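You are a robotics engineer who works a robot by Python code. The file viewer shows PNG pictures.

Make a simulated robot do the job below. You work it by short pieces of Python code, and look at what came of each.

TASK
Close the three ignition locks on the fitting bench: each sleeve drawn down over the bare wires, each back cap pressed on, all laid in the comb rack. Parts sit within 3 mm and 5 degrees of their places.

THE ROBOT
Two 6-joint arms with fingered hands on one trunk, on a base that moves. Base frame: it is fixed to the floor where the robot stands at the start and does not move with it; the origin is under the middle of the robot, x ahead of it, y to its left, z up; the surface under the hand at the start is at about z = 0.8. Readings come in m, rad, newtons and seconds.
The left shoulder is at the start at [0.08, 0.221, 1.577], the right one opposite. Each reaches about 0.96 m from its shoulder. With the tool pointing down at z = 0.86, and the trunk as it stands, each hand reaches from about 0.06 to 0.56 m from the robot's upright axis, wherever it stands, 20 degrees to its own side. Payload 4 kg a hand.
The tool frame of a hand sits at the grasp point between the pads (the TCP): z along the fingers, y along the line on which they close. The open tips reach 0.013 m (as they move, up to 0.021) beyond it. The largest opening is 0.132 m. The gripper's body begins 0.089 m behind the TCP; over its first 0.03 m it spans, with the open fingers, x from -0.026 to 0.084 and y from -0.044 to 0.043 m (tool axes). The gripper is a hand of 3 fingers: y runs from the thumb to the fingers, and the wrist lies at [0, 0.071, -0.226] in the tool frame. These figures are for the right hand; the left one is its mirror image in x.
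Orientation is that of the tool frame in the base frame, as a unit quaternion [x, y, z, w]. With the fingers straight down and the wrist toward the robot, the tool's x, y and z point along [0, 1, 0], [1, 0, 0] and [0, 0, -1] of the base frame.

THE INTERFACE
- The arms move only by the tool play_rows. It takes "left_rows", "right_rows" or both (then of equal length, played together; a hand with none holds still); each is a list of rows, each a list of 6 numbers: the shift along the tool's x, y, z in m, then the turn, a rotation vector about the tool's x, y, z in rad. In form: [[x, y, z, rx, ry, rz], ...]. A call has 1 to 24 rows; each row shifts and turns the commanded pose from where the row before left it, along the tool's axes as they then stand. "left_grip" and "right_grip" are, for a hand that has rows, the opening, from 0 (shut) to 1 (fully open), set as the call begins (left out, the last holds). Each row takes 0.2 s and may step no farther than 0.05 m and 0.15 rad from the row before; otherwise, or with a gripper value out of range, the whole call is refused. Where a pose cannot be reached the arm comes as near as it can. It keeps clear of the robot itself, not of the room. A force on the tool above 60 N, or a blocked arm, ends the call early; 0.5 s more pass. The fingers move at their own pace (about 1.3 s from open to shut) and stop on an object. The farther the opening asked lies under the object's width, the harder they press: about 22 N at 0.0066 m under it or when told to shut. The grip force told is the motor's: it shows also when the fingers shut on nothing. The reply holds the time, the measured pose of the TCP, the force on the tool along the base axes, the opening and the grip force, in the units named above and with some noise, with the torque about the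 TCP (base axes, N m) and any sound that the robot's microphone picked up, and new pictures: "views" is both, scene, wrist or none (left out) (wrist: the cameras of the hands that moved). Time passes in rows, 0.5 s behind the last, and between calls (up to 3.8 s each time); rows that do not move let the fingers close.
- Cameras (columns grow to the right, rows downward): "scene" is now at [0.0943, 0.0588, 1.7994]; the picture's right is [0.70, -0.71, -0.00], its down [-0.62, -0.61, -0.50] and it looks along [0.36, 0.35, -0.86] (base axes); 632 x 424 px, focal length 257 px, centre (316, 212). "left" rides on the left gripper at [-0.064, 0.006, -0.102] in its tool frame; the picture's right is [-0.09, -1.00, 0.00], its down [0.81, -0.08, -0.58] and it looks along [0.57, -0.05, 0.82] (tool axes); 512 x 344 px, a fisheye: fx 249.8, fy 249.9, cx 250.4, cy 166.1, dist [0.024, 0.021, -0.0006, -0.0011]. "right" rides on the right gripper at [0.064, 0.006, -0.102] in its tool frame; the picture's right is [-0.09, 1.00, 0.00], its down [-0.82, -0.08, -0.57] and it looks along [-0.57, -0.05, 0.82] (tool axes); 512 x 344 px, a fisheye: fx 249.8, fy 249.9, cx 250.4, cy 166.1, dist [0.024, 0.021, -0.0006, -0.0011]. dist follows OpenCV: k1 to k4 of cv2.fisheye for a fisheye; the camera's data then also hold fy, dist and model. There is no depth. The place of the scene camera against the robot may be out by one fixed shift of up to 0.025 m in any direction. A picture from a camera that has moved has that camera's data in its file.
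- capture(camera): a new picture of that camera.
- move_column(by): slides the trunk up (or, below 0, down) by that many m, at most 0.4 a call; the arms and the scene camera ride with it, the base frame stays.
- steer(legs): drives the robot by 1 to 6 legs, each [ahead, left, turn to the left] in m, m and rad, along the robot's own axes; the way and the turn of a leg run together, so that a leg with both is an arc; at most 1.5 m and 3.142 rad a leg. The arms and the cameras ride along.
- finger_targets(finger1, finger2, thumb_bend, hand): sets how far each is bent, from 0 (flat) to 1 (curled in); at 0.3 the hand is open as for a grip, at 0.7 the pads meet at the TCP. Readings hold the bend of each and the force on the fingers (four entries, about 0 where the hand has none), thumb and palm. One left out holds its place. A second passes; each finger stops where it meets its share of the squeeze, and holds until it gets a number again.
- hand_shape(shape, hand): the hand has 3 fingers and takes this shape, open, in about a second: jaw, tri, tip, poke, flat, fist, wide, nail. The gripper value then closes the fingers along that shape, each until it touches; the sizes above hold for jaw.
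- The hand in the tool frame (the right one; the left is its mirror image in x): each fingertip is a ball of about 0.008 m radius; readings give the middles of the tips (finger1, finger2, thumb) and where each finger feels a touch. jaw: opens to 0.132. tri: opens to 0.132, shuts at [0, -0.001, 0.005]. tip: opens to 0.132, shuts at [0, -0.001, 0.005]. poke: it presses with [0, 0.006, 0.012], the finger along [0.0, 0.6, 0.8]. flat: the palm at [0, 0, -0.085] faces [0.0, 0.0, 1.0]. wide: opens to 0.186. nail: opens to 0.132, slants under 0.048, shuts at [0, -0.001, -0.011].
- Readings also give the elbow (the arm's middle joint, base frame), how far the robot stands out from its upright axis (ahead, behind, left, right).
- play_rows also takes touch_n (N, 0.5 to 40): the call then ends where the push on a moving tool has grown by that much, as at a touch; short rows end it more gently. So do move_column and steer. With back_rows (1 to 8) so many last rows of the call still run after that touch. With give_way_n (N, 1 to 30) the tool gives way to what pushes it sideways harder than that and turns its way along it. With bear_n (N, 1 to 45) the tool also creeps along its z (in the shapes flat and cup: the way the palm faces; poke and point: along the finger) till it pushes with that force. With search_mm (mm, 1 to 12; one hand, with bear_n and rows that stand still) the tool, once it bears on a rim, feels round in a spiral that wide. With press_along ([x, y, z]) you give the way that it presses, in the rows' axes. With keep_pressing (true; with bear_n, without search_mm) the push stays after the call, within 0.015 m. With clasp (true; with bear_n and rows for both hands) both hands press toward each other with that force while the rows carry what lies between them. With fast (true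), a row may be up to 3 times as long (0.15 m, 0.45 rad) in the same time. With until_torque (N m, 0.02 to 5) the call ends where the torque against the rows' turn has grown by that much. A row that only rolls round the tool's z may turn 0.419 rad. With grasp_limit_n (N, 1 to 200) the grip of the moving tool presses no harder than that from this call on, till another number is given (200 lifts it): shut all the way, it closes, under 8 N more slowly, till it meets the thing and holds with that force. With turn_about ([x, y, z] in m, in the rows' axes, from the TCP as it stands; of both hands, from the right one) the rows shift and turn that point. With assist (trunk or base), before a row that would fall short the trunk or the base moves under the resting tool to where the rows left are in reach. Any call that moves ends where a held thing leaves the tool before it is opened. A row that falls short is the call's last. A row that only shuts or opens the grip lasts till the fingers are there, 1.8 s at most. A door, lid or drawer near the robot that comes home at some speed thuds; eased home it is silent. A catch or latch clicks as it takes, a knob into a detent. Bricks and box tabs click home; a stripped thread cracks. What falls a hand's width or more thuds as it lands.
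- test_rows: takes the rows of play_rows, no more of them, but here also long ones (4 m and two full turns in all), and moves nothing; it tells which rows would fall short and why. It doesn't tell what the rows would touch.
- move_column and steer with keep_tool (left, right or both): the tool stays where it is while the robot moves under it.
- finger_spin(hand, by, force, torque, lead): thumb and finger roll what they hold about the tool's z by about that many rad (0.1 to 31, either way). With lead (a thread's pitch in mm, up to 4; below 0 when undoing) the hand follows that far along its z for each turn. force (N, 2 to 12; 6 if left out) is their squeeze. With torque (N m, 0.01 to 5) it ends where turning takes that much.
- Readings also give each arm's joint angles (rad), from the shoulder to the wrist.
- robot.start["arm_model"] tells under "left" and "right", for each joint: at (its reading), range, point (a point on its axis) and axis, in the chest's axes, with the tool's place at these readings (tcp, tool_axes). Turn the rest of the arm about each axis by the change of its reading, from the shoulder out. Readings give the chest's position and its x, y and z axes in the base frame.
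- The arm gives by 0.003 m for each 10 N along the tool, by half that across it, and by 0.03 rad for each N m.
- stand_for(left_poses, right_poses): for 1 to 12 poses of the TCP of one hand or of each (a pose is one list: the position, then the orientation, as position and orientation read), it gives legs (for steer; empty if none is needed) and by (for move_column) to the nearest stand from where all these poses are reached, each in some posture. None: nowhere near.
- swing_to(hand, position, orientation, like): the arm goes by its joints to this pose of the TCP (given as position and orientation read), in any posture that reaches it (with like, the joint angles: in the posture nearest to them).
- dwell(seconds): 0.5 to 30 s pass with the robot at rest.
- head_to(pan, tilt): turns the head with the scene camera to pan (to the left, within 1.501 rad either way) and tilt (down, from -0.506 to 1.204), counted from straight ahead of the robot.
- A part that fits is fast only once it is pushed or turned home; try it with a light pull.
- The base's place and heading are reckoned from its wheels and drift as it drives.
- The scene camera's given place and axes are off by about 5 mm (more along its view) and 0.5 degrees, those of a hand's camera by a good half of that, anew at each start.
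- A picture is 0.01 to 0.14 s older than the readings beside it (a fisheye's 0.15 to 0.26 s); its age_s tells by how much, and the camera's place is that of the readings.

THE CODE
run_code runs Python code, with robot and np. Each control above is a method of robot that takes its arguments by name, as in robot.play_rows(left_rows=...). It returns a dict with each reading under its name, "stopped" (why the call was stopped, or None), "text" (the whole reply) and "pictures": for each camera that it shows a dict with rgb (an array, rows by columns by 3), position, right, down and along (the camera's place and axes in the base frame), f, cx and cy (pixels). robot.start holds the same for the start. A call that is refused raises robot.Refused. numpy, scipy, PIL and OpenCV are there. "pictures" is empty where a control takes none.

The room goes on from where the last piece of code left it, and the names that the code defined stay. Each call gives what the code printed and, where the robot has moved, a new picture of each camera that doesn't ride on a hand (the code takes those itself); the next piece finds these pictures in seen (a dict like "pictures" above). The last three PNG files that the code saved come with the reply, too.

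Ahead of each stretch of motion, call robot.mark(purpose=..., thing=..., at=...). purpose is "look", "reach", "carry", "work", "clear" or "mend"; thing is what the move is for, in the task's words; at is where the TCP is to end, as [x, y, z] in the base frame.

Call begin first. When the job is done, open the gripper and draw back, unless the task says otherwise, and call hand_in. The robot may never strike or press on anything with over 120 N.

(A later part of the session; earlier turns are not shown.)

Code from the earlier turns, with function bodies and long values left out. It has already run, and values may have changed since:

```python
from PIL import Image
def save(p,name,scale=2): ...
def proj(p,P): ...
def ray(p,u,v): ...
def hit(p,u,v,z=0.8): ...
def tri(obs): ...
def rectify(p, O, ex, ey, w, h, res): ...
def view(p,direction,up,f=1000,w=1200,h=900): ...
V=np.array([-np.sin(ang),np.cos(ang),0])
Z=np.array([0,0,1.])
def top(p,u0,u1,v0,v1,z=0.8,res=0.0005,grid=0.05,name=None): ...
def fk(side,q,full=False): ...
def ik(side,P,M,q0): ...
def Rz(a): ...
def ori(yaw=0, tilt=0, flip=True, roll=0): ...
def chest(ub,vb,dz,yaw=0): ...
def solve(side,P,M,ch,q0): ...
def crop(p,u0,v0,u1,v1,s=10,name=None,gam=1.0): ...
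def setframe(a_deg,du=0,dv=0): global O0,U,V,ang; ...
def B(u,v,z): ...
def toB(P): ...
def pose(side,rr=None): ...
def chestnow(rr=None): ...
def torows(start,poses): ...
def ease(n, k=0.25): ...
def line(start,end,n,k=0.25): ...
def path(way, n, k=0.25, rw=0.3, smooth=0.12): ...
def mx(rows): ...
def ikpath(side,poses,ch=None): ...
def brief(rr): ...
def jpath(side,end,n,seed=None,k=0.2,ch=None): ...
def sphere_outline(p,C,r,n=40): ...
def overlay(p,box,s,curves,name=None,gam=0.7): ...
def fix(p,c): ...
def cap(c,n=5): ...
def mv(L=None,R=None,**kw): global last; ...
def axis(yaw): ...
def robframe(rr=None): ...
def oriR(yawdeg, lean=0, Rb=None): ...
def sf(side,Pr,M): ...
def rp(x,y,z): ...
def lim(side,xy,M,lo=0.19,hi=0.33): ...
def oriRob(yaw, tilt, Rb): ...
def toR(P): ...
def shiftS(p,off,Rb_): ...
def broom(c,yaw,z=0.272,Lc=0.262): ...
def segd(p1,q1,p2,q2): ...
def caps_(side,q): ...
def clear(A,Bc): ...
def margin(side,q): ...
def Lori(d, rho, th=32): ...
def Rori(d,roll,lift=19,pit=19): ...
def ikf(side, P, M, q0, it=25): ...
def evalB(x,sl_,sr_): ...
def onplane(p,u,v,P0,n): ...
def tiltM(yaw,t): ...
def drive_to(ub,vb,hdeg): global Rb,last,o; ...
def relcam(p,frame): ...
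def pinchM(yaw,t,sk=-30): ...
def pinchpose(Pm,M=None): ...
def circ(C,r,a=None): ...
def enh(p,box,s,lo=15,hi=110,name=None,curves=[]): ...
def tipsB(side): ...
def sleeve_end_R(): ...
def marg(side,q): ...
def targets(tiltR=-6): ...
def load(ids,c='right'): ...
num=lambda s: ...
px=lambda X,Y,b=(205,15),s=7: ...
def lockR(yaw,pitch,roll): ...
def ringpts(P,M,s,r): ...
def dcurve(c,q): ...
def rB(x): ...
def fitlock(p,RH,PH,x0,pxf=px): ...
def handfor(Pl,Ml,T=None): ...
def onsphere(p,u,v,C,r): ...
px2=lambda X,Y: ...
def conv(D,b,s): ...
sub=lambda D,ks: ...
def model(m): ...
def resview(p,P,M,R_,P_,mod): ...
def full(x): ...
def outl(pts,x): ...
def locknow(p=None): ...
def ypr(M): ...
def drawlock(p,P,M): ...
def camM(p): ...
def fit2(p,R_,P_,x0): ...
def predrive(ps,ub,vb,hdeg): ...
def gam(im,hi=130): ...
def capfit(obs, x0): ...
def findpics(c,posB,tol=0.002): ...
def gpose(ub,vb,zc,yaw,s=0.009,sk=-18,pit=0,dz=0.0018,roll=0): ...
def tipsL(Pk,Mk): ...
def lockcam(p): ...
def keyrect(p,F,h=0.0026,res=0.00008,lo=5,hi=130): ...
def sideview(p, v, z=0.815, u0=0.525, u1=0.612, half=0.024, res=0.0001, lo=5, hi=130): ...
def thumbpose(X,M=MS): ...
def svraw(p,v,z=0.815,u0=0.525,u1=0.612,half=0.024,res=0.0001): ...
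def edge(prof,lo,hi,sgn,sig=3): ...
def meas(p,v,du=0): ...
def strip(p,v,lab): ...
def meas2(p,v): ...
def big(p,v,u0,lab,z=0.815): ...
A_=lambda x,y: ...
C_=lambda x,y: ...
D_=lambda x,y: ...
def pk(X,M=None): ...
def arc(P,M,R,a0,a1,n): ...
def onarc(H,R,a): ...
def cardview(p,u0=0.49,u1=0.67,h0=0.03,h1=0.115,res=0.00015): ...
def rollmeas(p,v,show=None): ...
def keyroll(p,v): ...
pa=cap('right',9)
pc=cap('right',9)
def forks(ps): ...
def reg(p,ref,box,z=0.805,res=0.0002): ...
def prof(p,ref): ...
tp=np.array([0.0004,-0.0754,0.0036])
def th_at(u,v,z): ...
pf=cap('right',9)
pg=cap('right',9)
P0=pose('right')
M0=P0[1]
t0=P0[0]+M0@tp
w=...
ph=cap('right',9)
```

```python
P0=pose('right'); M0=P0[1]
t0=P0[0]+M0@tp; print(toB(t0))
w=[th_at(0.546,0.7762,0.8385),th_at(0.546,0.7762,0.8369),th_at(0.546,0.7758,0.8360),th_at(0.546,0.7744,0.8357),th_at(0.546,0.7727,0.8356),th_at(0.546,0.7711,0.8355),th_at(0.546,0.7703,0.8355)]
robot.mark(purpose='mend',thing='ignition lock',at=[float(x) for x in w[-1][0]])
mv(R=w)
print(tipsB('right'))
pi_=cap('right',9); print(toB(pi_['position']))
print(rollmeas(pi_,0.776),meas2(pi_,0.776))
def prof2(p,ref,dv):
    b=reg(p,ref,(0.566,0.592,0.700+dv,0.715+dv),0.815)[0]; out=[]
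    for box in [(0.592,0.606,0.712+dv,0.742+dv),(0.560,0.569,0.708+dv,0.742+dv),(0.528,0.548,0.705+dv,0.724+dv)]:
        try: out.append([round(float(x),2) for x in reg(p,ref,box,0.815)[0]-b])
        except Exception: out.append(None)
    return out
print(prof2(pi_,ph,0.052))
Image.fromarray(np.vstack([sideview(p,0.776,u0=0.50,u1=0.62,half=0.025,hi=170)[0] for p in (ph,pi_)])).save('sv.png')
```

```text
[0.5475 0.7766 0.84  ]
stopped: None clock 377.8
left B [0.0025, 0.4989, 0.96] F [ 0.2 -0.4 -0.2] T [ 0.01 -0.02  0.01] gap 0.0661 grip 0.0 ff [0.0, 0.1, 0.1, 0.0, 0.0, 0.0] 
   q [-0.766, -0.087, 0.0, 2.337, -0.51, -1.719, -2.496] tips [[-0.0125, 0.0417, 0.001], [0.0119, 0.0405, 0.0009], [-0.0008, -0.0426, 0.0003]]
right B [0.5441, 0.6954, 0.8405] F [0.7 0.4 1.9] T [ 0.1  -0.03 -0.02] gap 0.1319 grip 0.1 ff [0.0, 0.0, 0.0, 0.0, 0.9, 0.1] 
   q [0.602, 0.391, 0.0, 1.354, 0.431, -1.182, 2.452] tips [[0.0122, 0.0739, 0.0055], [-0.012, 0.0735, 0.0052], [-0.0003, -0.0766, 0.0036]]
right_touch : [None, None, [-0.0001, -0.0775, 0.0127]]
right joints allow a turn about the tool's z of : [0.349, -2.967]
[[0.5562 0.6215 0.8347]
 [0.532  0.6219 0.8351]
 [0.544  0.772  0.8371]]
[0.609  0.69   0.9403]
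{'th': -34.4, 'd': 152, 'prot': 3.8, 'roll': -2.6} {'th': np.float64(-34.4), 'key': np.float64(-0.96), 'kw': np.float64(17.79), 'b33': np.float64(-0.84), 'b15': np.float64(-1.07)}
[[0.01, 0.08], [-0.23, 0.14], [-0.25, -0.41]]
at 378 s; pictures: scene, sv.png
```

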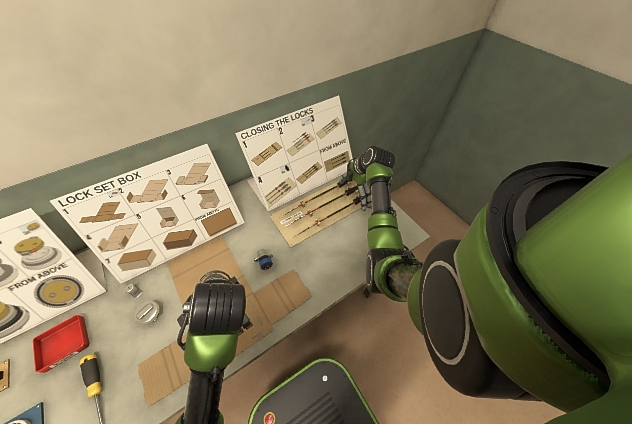

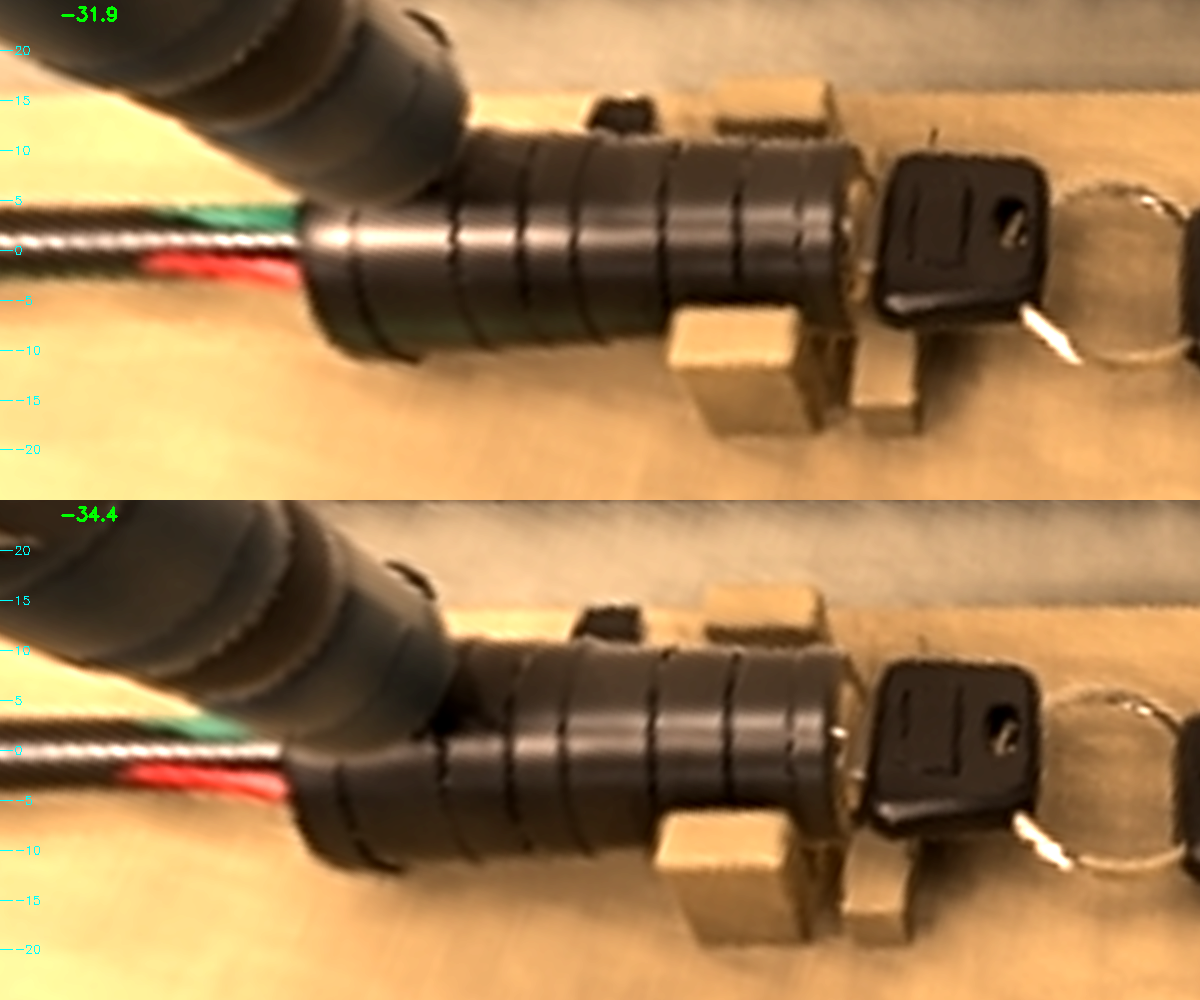

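```python
P0=pose('right'); M0=P0[1]
w=[(P0[0]+a*1e-3*V+b*1e-3*Z,M0) for a,b in ((-0.3,-0.8),(-1.4,-1.2),(-2.8,-1.4),(-4.0,-1.6))]
robot.mark(purpose='mend',thing='ignition lock',at=[float(x) for x in w[-1][0]])
mv(R=w)
print(tipsB('right'))
pj=cap('right',9); print(toB(pj['position']))
print(rollmeas(pj,0.776),meas2(pj,0.776))
print(prof2(pj,ph,0.052))
Image.fromarray(np.vstack([sideview(p,0.776,u0=0.50,u1=0.62,half=0.025,hi=170)[0] for p in (pi_,pj)])).save('sv.png')
```

```text
stopped: None clock 379.2
left B [0.0025, 0.4989, 0.9599] F [1.1 0.7 0.9] T [ 0.01  0.01 -0.01] gap 0.0661 grip 0.1 ff [0.1, 0.0, 0.0, 0.1, 0.0, 0.0] 
   q [-0.766, -0.086, 0.0, 2.335, -0.51, -1.719, -2.496] tips [[-0.0125, 0.0417, 0.001], [0.0119, 0.0405, 0.0009], [-0.0008, -0.0426, 0.0003]]
right B [0.5434, 0.6916, 0.84] F [-0.  -1.5  1.3] T [ 0.15 -0.02 -0.02] gap 0.1319 grip 0.1 ff [0.0, 0.0, 0.0, 0.0, 1.4, 0.0] 
   q [0.609, 0.38, 0.0, 1.367, 0.435, -1.185, 2.447] tips [[0.0122, 0.0739, 0.0055], [-0.012, 0.0735, 0.0052], [0.0, -0.0752, 0.004]]
right_touch : [None, None, [-0.0007, -0.0791, 0.012]]
right joints allow a turn about the tool's z of : [0.349, -5.585]
[[0.5555 0.6177 0.8342]
 [0.5313 0.6182 0.8346]
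 [0.5435 0.7668 0.8362]]
[0.6114 0.6867 0.9388]
{'th': -35.8, 'd': 153, 'prot': 4.41, 'roll': 2.5} {'th': np.float64(-35.8), 'key': np.float64(0.75), 'kw': np.float64(17.9), 'b33': np.float64(0.62), 'b15': np.float64(-0.03)}
[[-0.43, 0.41], [-1.07, 0.41], [0.24, -1.44]]
at 379 s; pictures: scene, sv.png
```

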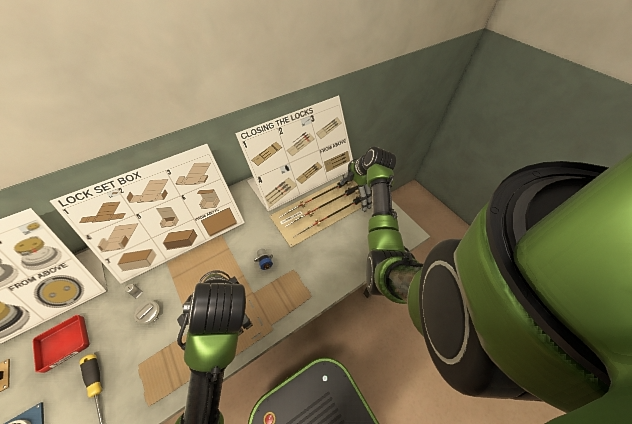

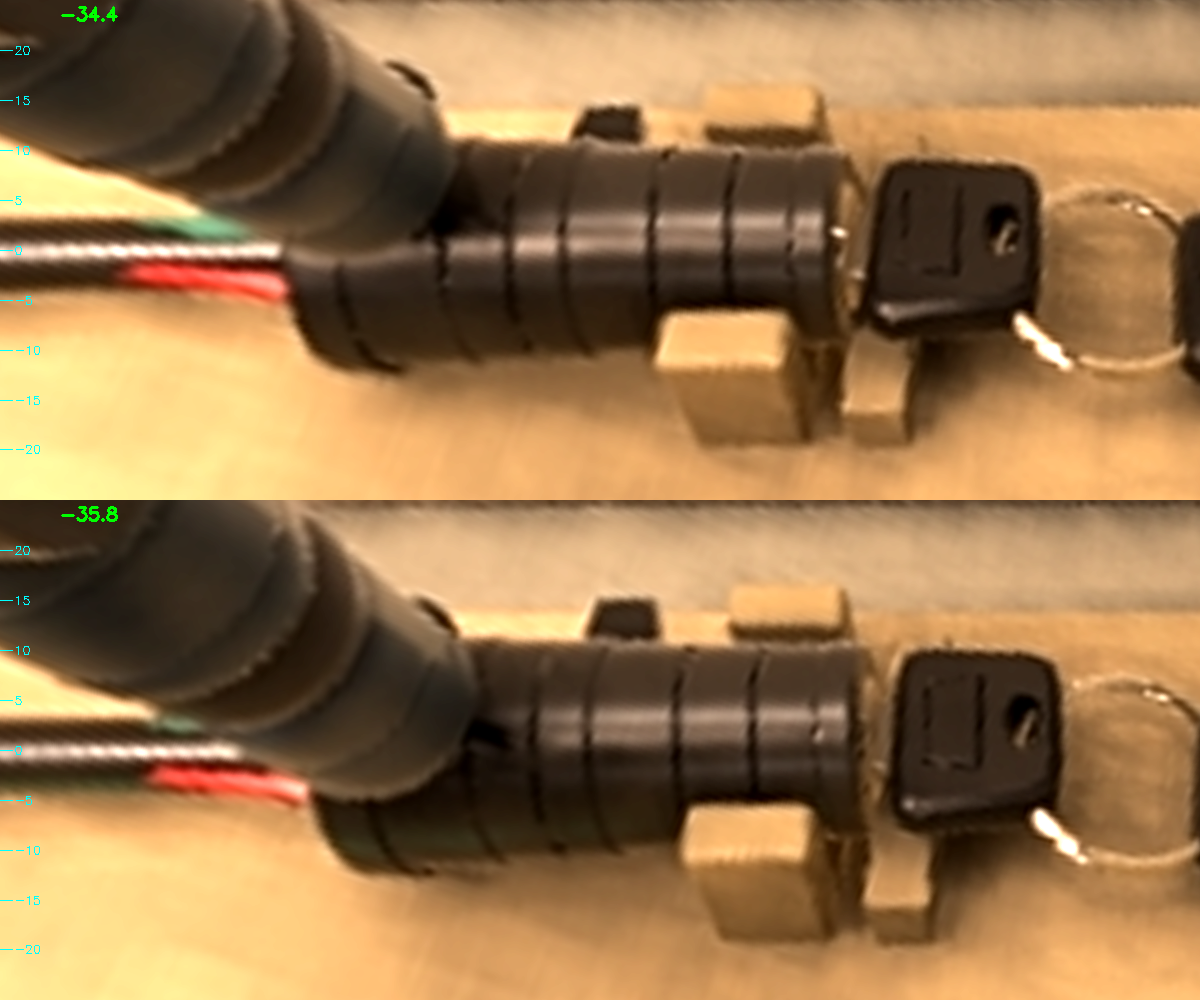

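```python
P0=pose('right'); M0=P0[1]
t0=P0[0]+M0@tp; print(toB(t0))
w=[(P0[0]+0.0012*Z-0.0005*V,M0),(P0[0]+0.004*Z-0.002*V,M0),(P0[0]+0.008*Z-0.008*V,M0),th_at(0.545,0.749,0.8465),th_at(0.5455,0.744,0.847)]
robot.mark(purpose='mend',thing='ignition lock',at=[float(x) for x in w[-1][0]])
mv(R=w)
print(tipsB('right'))
pk_=cap('right',9); print(toB(pk_['position']))
print(rollmeas(pk_,0.776),meas2(pk_,0.776)); print(rollmeas(pk_,0.724),meas2(pk_,0.724))
Image.fromarray(np.vstack([sideview(pk_,v,u0=0.50,u1=0.62,half=0.025,hi=170)[0] for v in (0.776,0.724,0.672)])).save('sv.png')
```

```text
[0.5439 0.767  0.8366]
stopped: None clock 380.6
left B [0.0026, 0.4988, 0.96] F [-0.7 -0.3  0.4] T [ 0.01 -0.    0.  ] gap 0.0661 grip 0.1 ff [0.0, 0.1, 0.0, 0.0, 0.0, 0.1] 
   q [-0.766, -0.087, 0.0, 2.335, -0.51, -1.719, -2.496] tips [[-0.0125, 0.0417, 0.001], [0.0119, 0.0405, 0.0009], [-0.0008, -0.0426, 0.0003]]
right B [0.5463, 0.67, 0.8491] F [ 0.   0.1 -0.3] T [ 0.04 -0.   -0.03] gap 0.1316 grip 0.1 ff [0.1, 0.0, 0.1, 0.0, 0.0, 0.0] 
   q [0.637, 0.333, 0.0, 1.463, 0.44, -1.244, 2.443] tips [[0.0122, 0.0739, 0.0055], [-0.012, 0.0735, 0.0052], [0.0, -0.0752, 0.004]]
right joints allow a turn about the tool's z of : [0.349, -1.396]
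[[0.5583 0.5961 0.8435]
 [0.5341 0.5965 0.8438]
 [0.5464 0.7452 0.8452]]
[0.6118 0.6624 0.9498]
{'th': -40.1, 'd': 176, 'prot': 2.45, 'roll': -5.0} {'th': np.float64(-40.1), 'key': np.float64(-1.68), 'kw': np.float64(16.58), 'b33': np.float64(-1.56), 'b15': np.float64(-2.07)}
{'th': -24.6, 'd': 148, 'prot': 6.27, 'roll': 6.4} {'th': np.float64(-24.6), 'key': np.float64(-0.71), 'kw': np.float64(20.38), 'b33': np.float64(1.72), 'b15': np.float64(0.55)}
at 381 s; pictures: scene, sv.png
```

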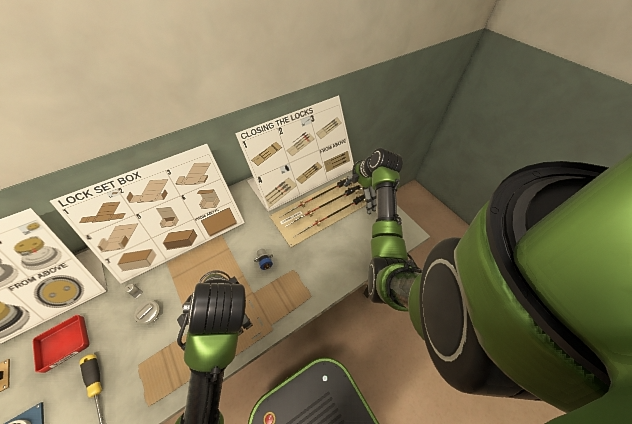

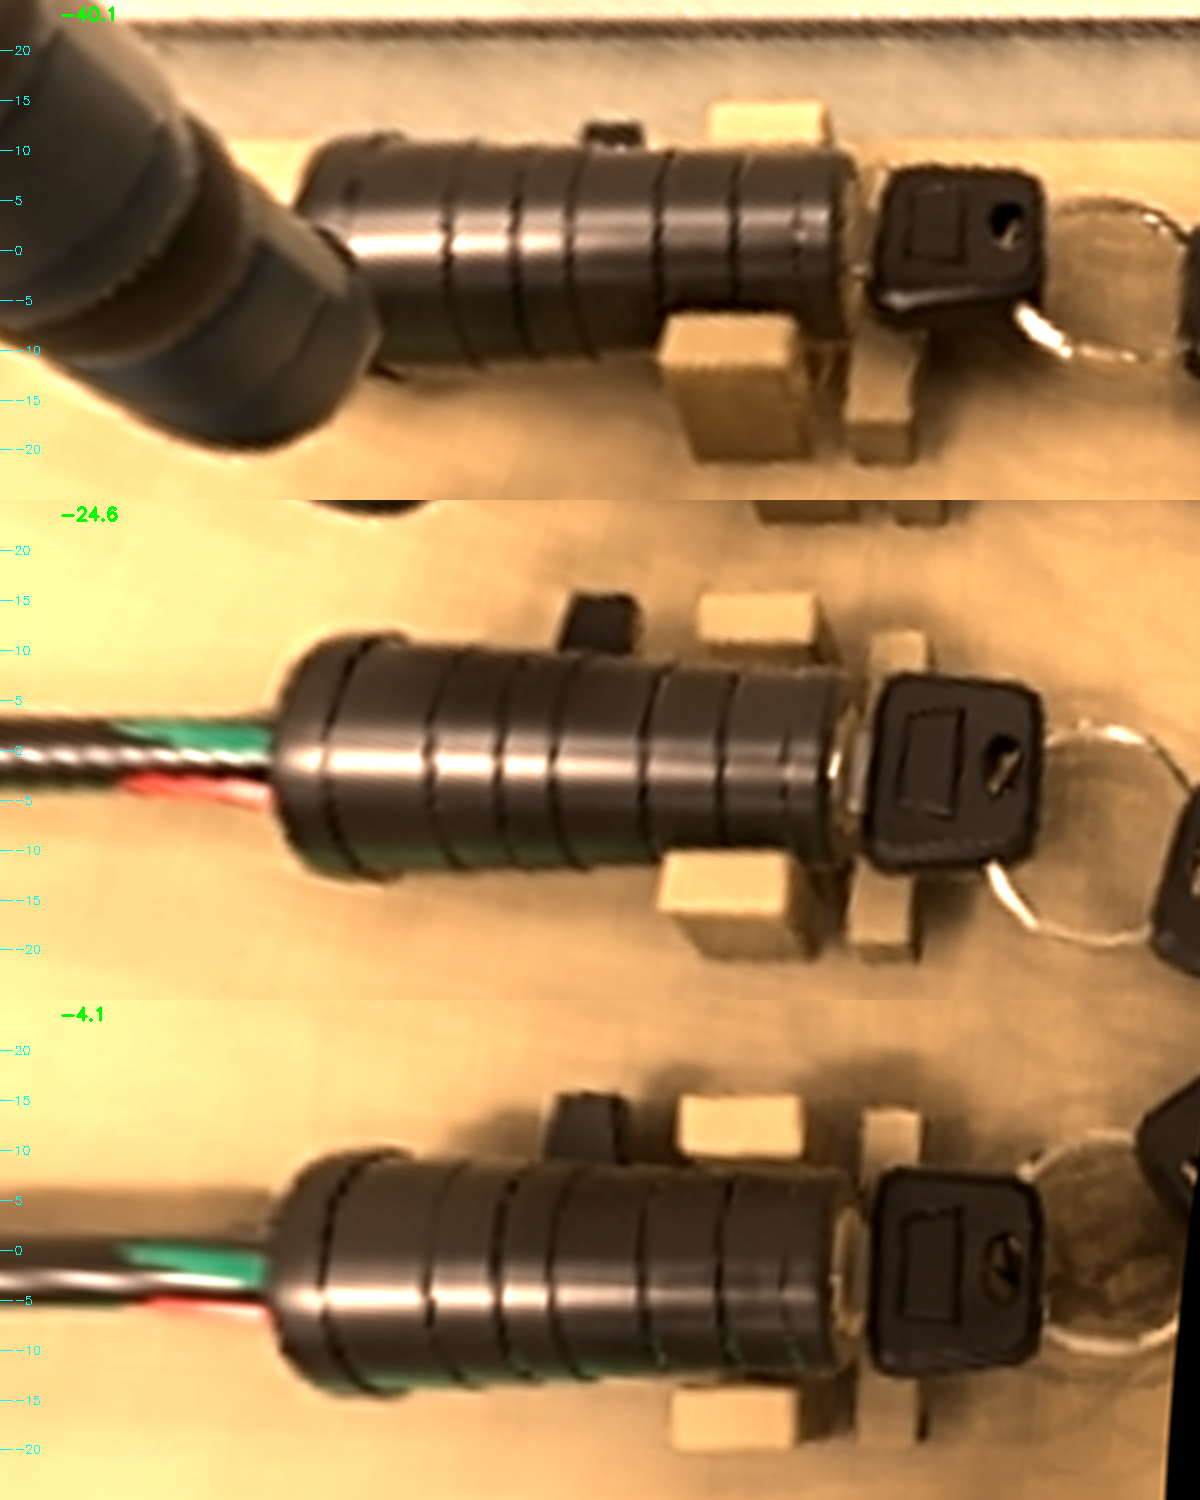

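```python
P0=pose('right'); M0=P0[1]
t0=P0[0]+M0@tp; print(toB(t0))
w=[th_at(*x) for x in [(0.5468,0.753,0.8458),(0.5475,0.768,0.8455),(0.548,0.779,0.8432),(0.548,0.7822,0.8398),(0.548,0.7822,0.8368),(0.548,0.7816,0.8354),(0.5482,0.7800,0.8351),(0.5484,0.7782,0.8351),(0.5486,0.7764,0.8351),(0.5487,0.7753,0.8351)]]
robot.mark(purpose='mend',thing='ignition lock',at=[float(x) for x in w[-1][0]])
mv(R=w)
print(tipsB('right'))
pl_=cap('right',9); print(toB(pl_['position']))
print(rollmeas(pl_,0.776),meas2(pl_,0.776))
print(prof2(pl_,ph,0.052))
Image.fromarray(np.vstack([sideview(p,0.776,u0=0.50,u1=0.62,half=0.025,hi=170)[0] for p in (ph,pl_)])).save('sv.png')
```

```text
[0.5468 0.7454 0.8456]
stopped: None clock 383.2
left B [0.0025, 0.4989, 0.96] F [-0.2  0.2  0.3] T [-0.03 -0.03  0.02] gap 0.0661 grip 0.1 ff [0.0, 0.1, 0.0, 0.0, 0.0, 0.0] 
   q [-0.768, -0.086, 0.0, 2.335, -0.51, -1.719, -2.496] tips [[-0.0125, 0.0417, 0.001], [0.0119, 0.0405, 0.0009], [-0.0008, -0.0426, 0.0003]]
right B [0.548, 0.6982, 0.8397] F [-0.9  0.6  1.8] T [0.16 0.   0.04] gap 0.1318 grip 0.2 ff [0.1, 0.0, 0.0, 0.0, 2.3, 0.1] 
   q [0.606, 0.401, 0.0, 1.333, 0.438, -1.175, 2.443] tips [[0.0122, 0.0739, 0.0055], [-0.012, 0.0735, 0.0052], [-0.0001, -0.076, 0.0043]]
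right_touch : [None, None, [0.0004, -0.0747, 0.0108]]
right joints allow a turn about the tool's z of : [0.349, -2.094]
[[0.56   0.6243 0.8338]
 [0.5358 0.6247 0.8341]
 [0.548  0.7742 0.8358]]
[0.614  0.6913 0.9393]
{'th': -34.3, 'd': 150, 'prot': 5.13, 'roll': 5.9} {'th': np.float64(-34.3), 'key': np.float64(-1.46), 'kw': np.float64(19.03), 'b33': np.float64(-1.84), 'b15': np.float64(-2.99)}
[[-0.93, 0.61], [-1.54, -0.35], [-0.43, -1.64]]
at 383 s; pictures: scene, sv.png
```

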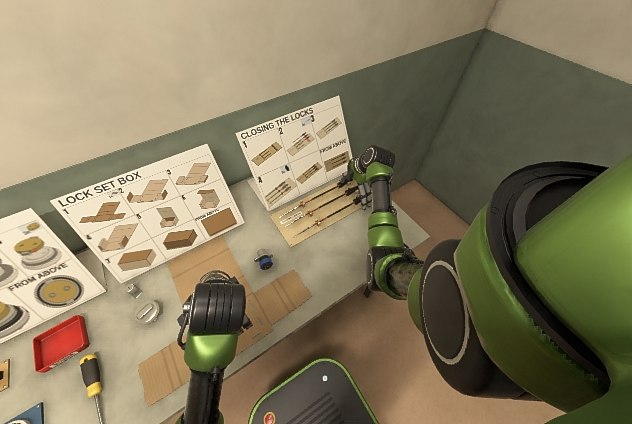

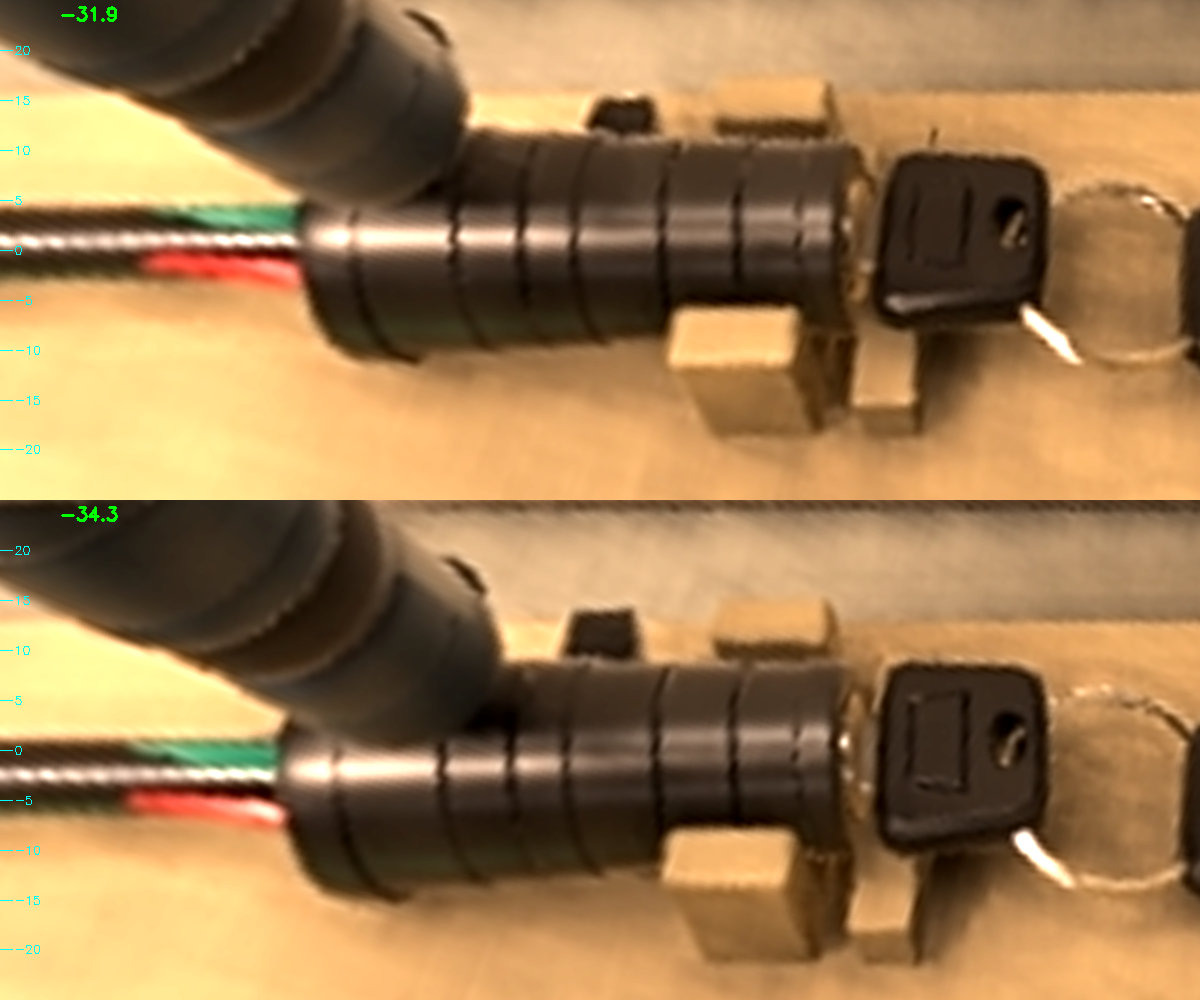

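```python
P0=pose('right'); M0=P0[1]
w=[(P0[0]+a*1e-3*V+b*1e-3*Z,M0) for a,b in ((-0.7,-0.2),(-1.8,-0.3),(-2.7,-0.3))]
robot.mark(purpose='mend',thing='ignition lock',at=[float(x) for x in w[-1][0]])
mv(R=w)
print(tipsB('right'))
pm=cap('right',9); print(toB(pm['position']))
print(rollmeas(pm,0.776),meas2(pm,0.776))
print(prof2(pm,pl_,0.052))
Image.fromarray(np.vstack([sideview(p,0.776,u0=0.50,u1=0.62,half=0.025,hi=170)[0] for p in (pl_,pm)]+[sideview(pm,0.724,u0=0.50,u1=0.62,half=0.025,hi=170)[0]])).save('sv.png')
```

```text
stopped: None clock 384.1
left B [0.0024, 0.4987, 0.96] F [-0.6  1.  -0.6] T [-0.05 -0.04 -0.03] gap 0.0661 grip 0.1 ff [0.0, 0.1, 0.0, 0.0, 0.1, 0.0] 
   q [-0.768, -0.086, 0.0, 2.335, -0.51, -1.719, -2.496] tips [[-0.0125, 0.0417, 0.001], [0.0119, 0.0405, 0.0009], [-0.0008, -0.0426, 0.0003]]
right B [0.5473, 0.6962, 0.8393] F [0.1 1.6 3.4] T [0.26 0.01 0.04] gap 0.1319 grip 0.0 ff [0.0, 0.0, 0.1, 0.0, 3.4, 0.0] 
   q [0.609, 0.394, 0.0, 1.342, 0.44, -1.175, 2.442] tips [[0.0122, 0.0739, 0.0055], [-0.012, 0.0735, 0.0052], [-0.0001, -0.076, 0.0043]]
right_touch : [None, None, [0.0005, -0.076, 0.0104]]
right joints allow a turn about the tool's z of : [0.349, -2.269]
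[[0.5594 0.6223 0.8332]
 [0.5352 0.6227 0.8336]
 [0.5473 0.7722 0.8356]]
[0.613  0.6907 0.9403]
{'th': -34.3, 'd': 152, 'prot': 6.06, 'roll': 13.8} {'th': np.float64(-34.3), 'key': np.float64(2.14), 'kw': np.float64(19.4), 'b33': np.float64(0.14), 'b15': np.float64(-0.55)}
[[-0.36, 1.18], [-0.48, 0.37], [-0.63, -0.85]]
at 384 s; pictures: scene, sv.png
```

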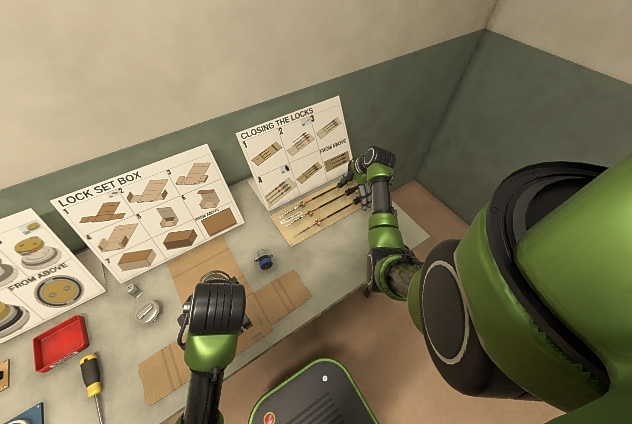

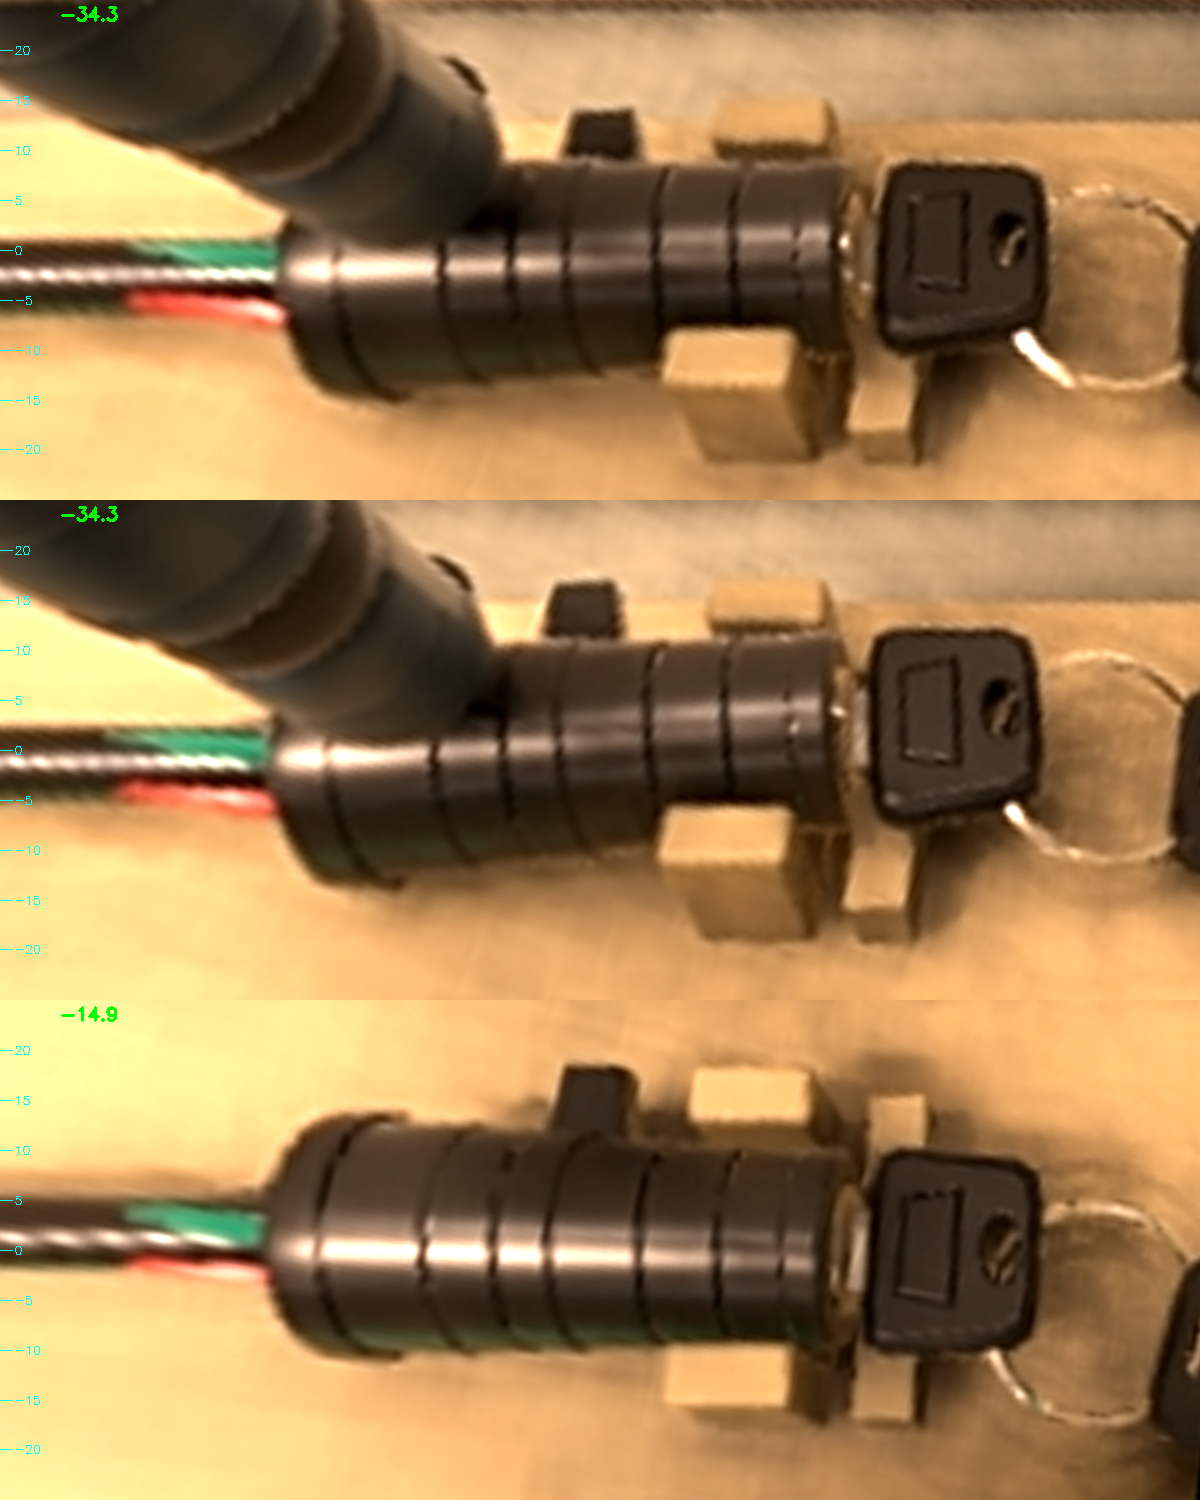

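```python
P0=pose('right'); M0=P0[1]
t0=P0[0]+M0@tp; print(toB(t0))
w=[(P0[0]+0.0012*Z,M0),(P0[0]+0.003*Z,M0),(P0[0]+0.007*Z-0.001*V,M0),(P0[0]+0.010*Z-0.010*V,M0),th_at(0.547,0.751,0.8475),th_at(0.547,0.745,0.848)]
robot.mark(purpose='mend',thing='ignition lock',at=[float(x) for x in w[-1][0]])
mv(R=w)
print(tipsB('right'))
pn=cap('right',9); print(toB(pn['position']))
print(rollmeas(pn,0.776),meas2(pn,0.776)); print(rollmeas(pn,0.724),meas2(pn,0.724))
print(prof2(pn,pk_,0.052))
Image.fromarray(np.vstack([sideview(p,v,u0=0.50,u1=0.62,half=0.025,hi=170)[0] for p,v in ((pk_,0.776),(pn,0.776),(pn,0.724))])).save('sv.png')
```

```text
[0.5478 0.7716 0.8363]
stopped: None clock 385.9
left B [0.0027, 0.4988, 0.96] F [ 0.5 -0.4  0. ] T [-0.01 -0.02  0.01] gap 0.0661 grip 0.0 ff [0.0, 0.0, 0.0, 0.0, 0.0, 0.1] 
   q [-0.766, -0.086, 0.0, 2.335, -0.51, -1.719, -2.496] tips [[-0.0125, 0.0417, 0.001], [0.0119, 0.0405, 0.0009], [-0.0008, -0.0426, 0.0003]]
right B [0.546, 0.6701, 0.8505] F [0.7 0.5 0.6] T [ 0.01 -0.04 -0.02] gap 0.1319 grip 0.1 ff [0.0, 0.1, 0.1, 0.0, 0.0, 0.1] 
   q [0.637, 0.339, 0.0, 1.463, 0.44, -1.248, 2.445] tips [[0.0122, 0.0739, 0.0055], [-0.012, 0.0735, 0.0052], [-0.001, -0.0757, 0.0047]]
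right joints allow a turn about the tool's z of : [0.349, -1.396]
[[0.5581 0.5962 0.8449]
 [0.5339 0.5966 0.8452]
 [0.5452 0.7458 0.8459]]
[0.6125 0.6637 0.9513]
{'th': -39.5, 'd': 177, 'prot': 3.98, 'roll': 2.8} {'th': np.float64(-39.5), 'key': np.float64(-0.71), 'kw': np.float64(17.46), 'b33': np.float64(-0.87), 'b15': np.float64(-0.92)}
{'th': -23.9, 'd': 149, 'prot': 6.57, 'roll': 9.3} {'th': np.float64(-23.9), 'key': np.float64(-0.51), 'kw': np.float64(20.01), 'b33': np.float64(1.37), 'b15': np.float64(0.7)}
[[-0.8, -0.17], [-0.28, -0.21], [0.52, 0.28]]
at 386 s; pictures: scene, sv.png
```

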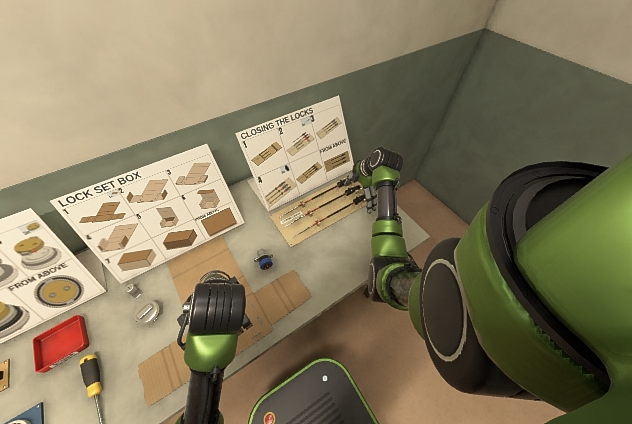

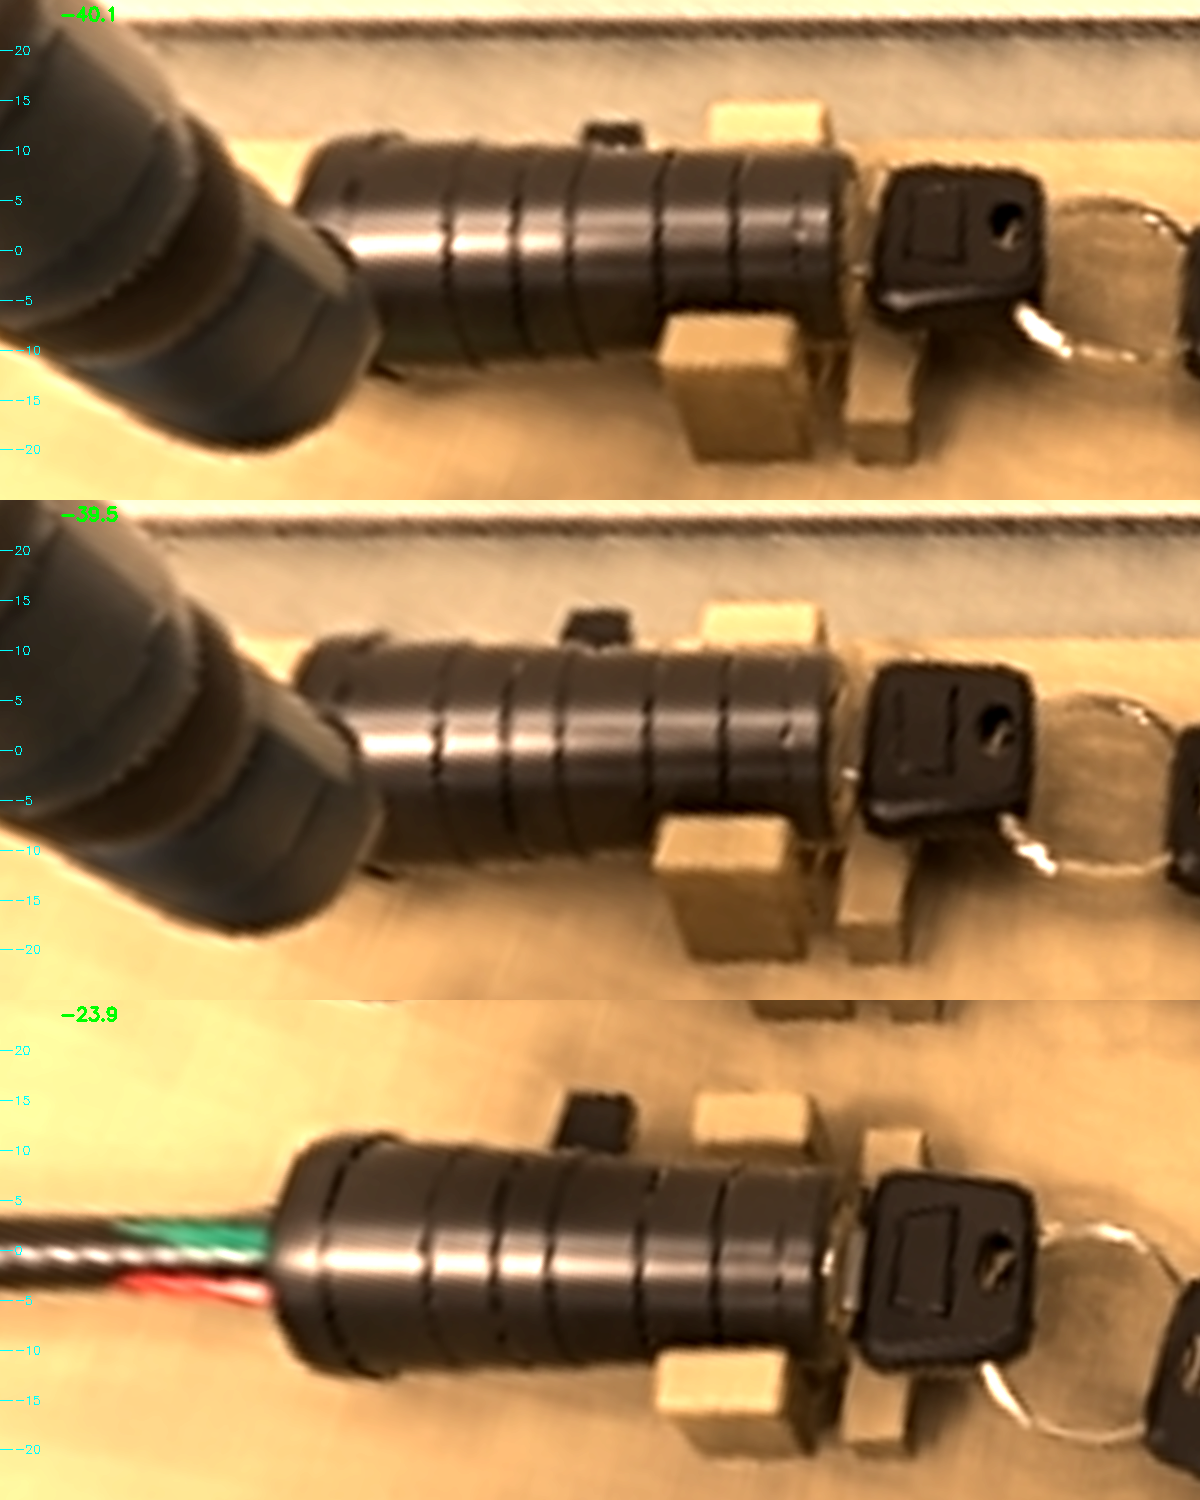

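```python
P0=pose('right'); M0=P0[1]
t0=P0[0]+M0@tp; print(toB(t0))
w=[th_at(*x) for x in [(0.546,0.738,0.847),(0.5465,0.720,0.847),(0.547,0.700,0.847),(0.5478,0.685,0.8455),(0.548,0.679,0.8425)]]
robot.mark(purpose='mend',thing='ignition lock',at=[float(x) for x in w[-1][0]])
mv(R=w)
print(tipsB('right'))
po=cap('right',9); print(toB(po['position']))
for v in (0.776,0.724,0.672):
    try: print(v,rollmeas(po,v),meas2(po,v))
    except Exception as e: print(v,e)
Image.fromarray(np.vstack([sideview(po,v,u0=0.50,u1=0.62,half=0.025,hi=170)[0] for v in (0.776,0.724,0.672)])).save('sv.png')
```

```text
[0.5466 0.7455 0.847 ]
stopped: None clock 387.3
left B [0.0026, 0.4989, 0.96] F [0.1 0.9 0.7] T [-0.01  0.02  0.02] gap 0.0661 grip 0.0 ff [0.0, 0.0, 0.1, 0.0, 0.0, 0.1] 
   q [-0.766, -0.086, 0.0, 2.335, -0.51, -1.719, -2.498] tips [[-0.0125, 0.0417, 0.001], [0.0119, 0.0405, 0.0009], [-0.0008, -0.0426, 0.0003]]
right B [0.5486, 0.6021, 0.8456] F [-0.1 -0.5 -0.4] T [ 0.01 -0.   -0.02] gap 0.1319 grip 0.0 ff [0.1, 0.0, 0.1, 0.0, 0.0, 0.0] 
   q [0.733, 0.202, 0.0, 1.635, 0.483, -1.325, 2.377] tips [[0.0122, 0.0739, 0.0055], [-0.012, 0.0735, 0.0052], [-0.001, -0.0757, 0.0047]]
right joints allow a turn about the tool's z of : [0.524, -1.222]
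[[0.5606 0.5282 0.84  ]
 [0.5364 0.5287 0.8403]
 [0.5477 0.6778 0.841 ]]
[0.6136 0.597  0.9462]
0.776 {'th': -53.8, 'd': 222, 'prot': 5.07, 'roll': 23.4} {'th': np.float64(-53.8), 'key': np.float64(-5.13), 'kw': np.float64(14.68), 'b33': np.float64(-8.25), 'b15': np.float64(-8.41)}
0.724 {'th': -44.1, 'd': 183, 'prot': 3.27, 'roll': 3.2} {'th': np.float64(-44.1), 'key': np.float64(-2.04), 'kw': np.float64(19.17), 'b33': np.float64(-4.16), 'b15': np.float64(-4.16)}
0.672 {'th': -29.8, 'd': 151, 'prot': 4.08, 'roll': -5.6} {'th': np.float64(-29.8), 'key': np.float64(0.72), 'kw': np.float64(18.07), 'b33': np.float64(2.9), 'b15': np.float64(0.28)}
at 387 s; pictures: scene, sv.png
```

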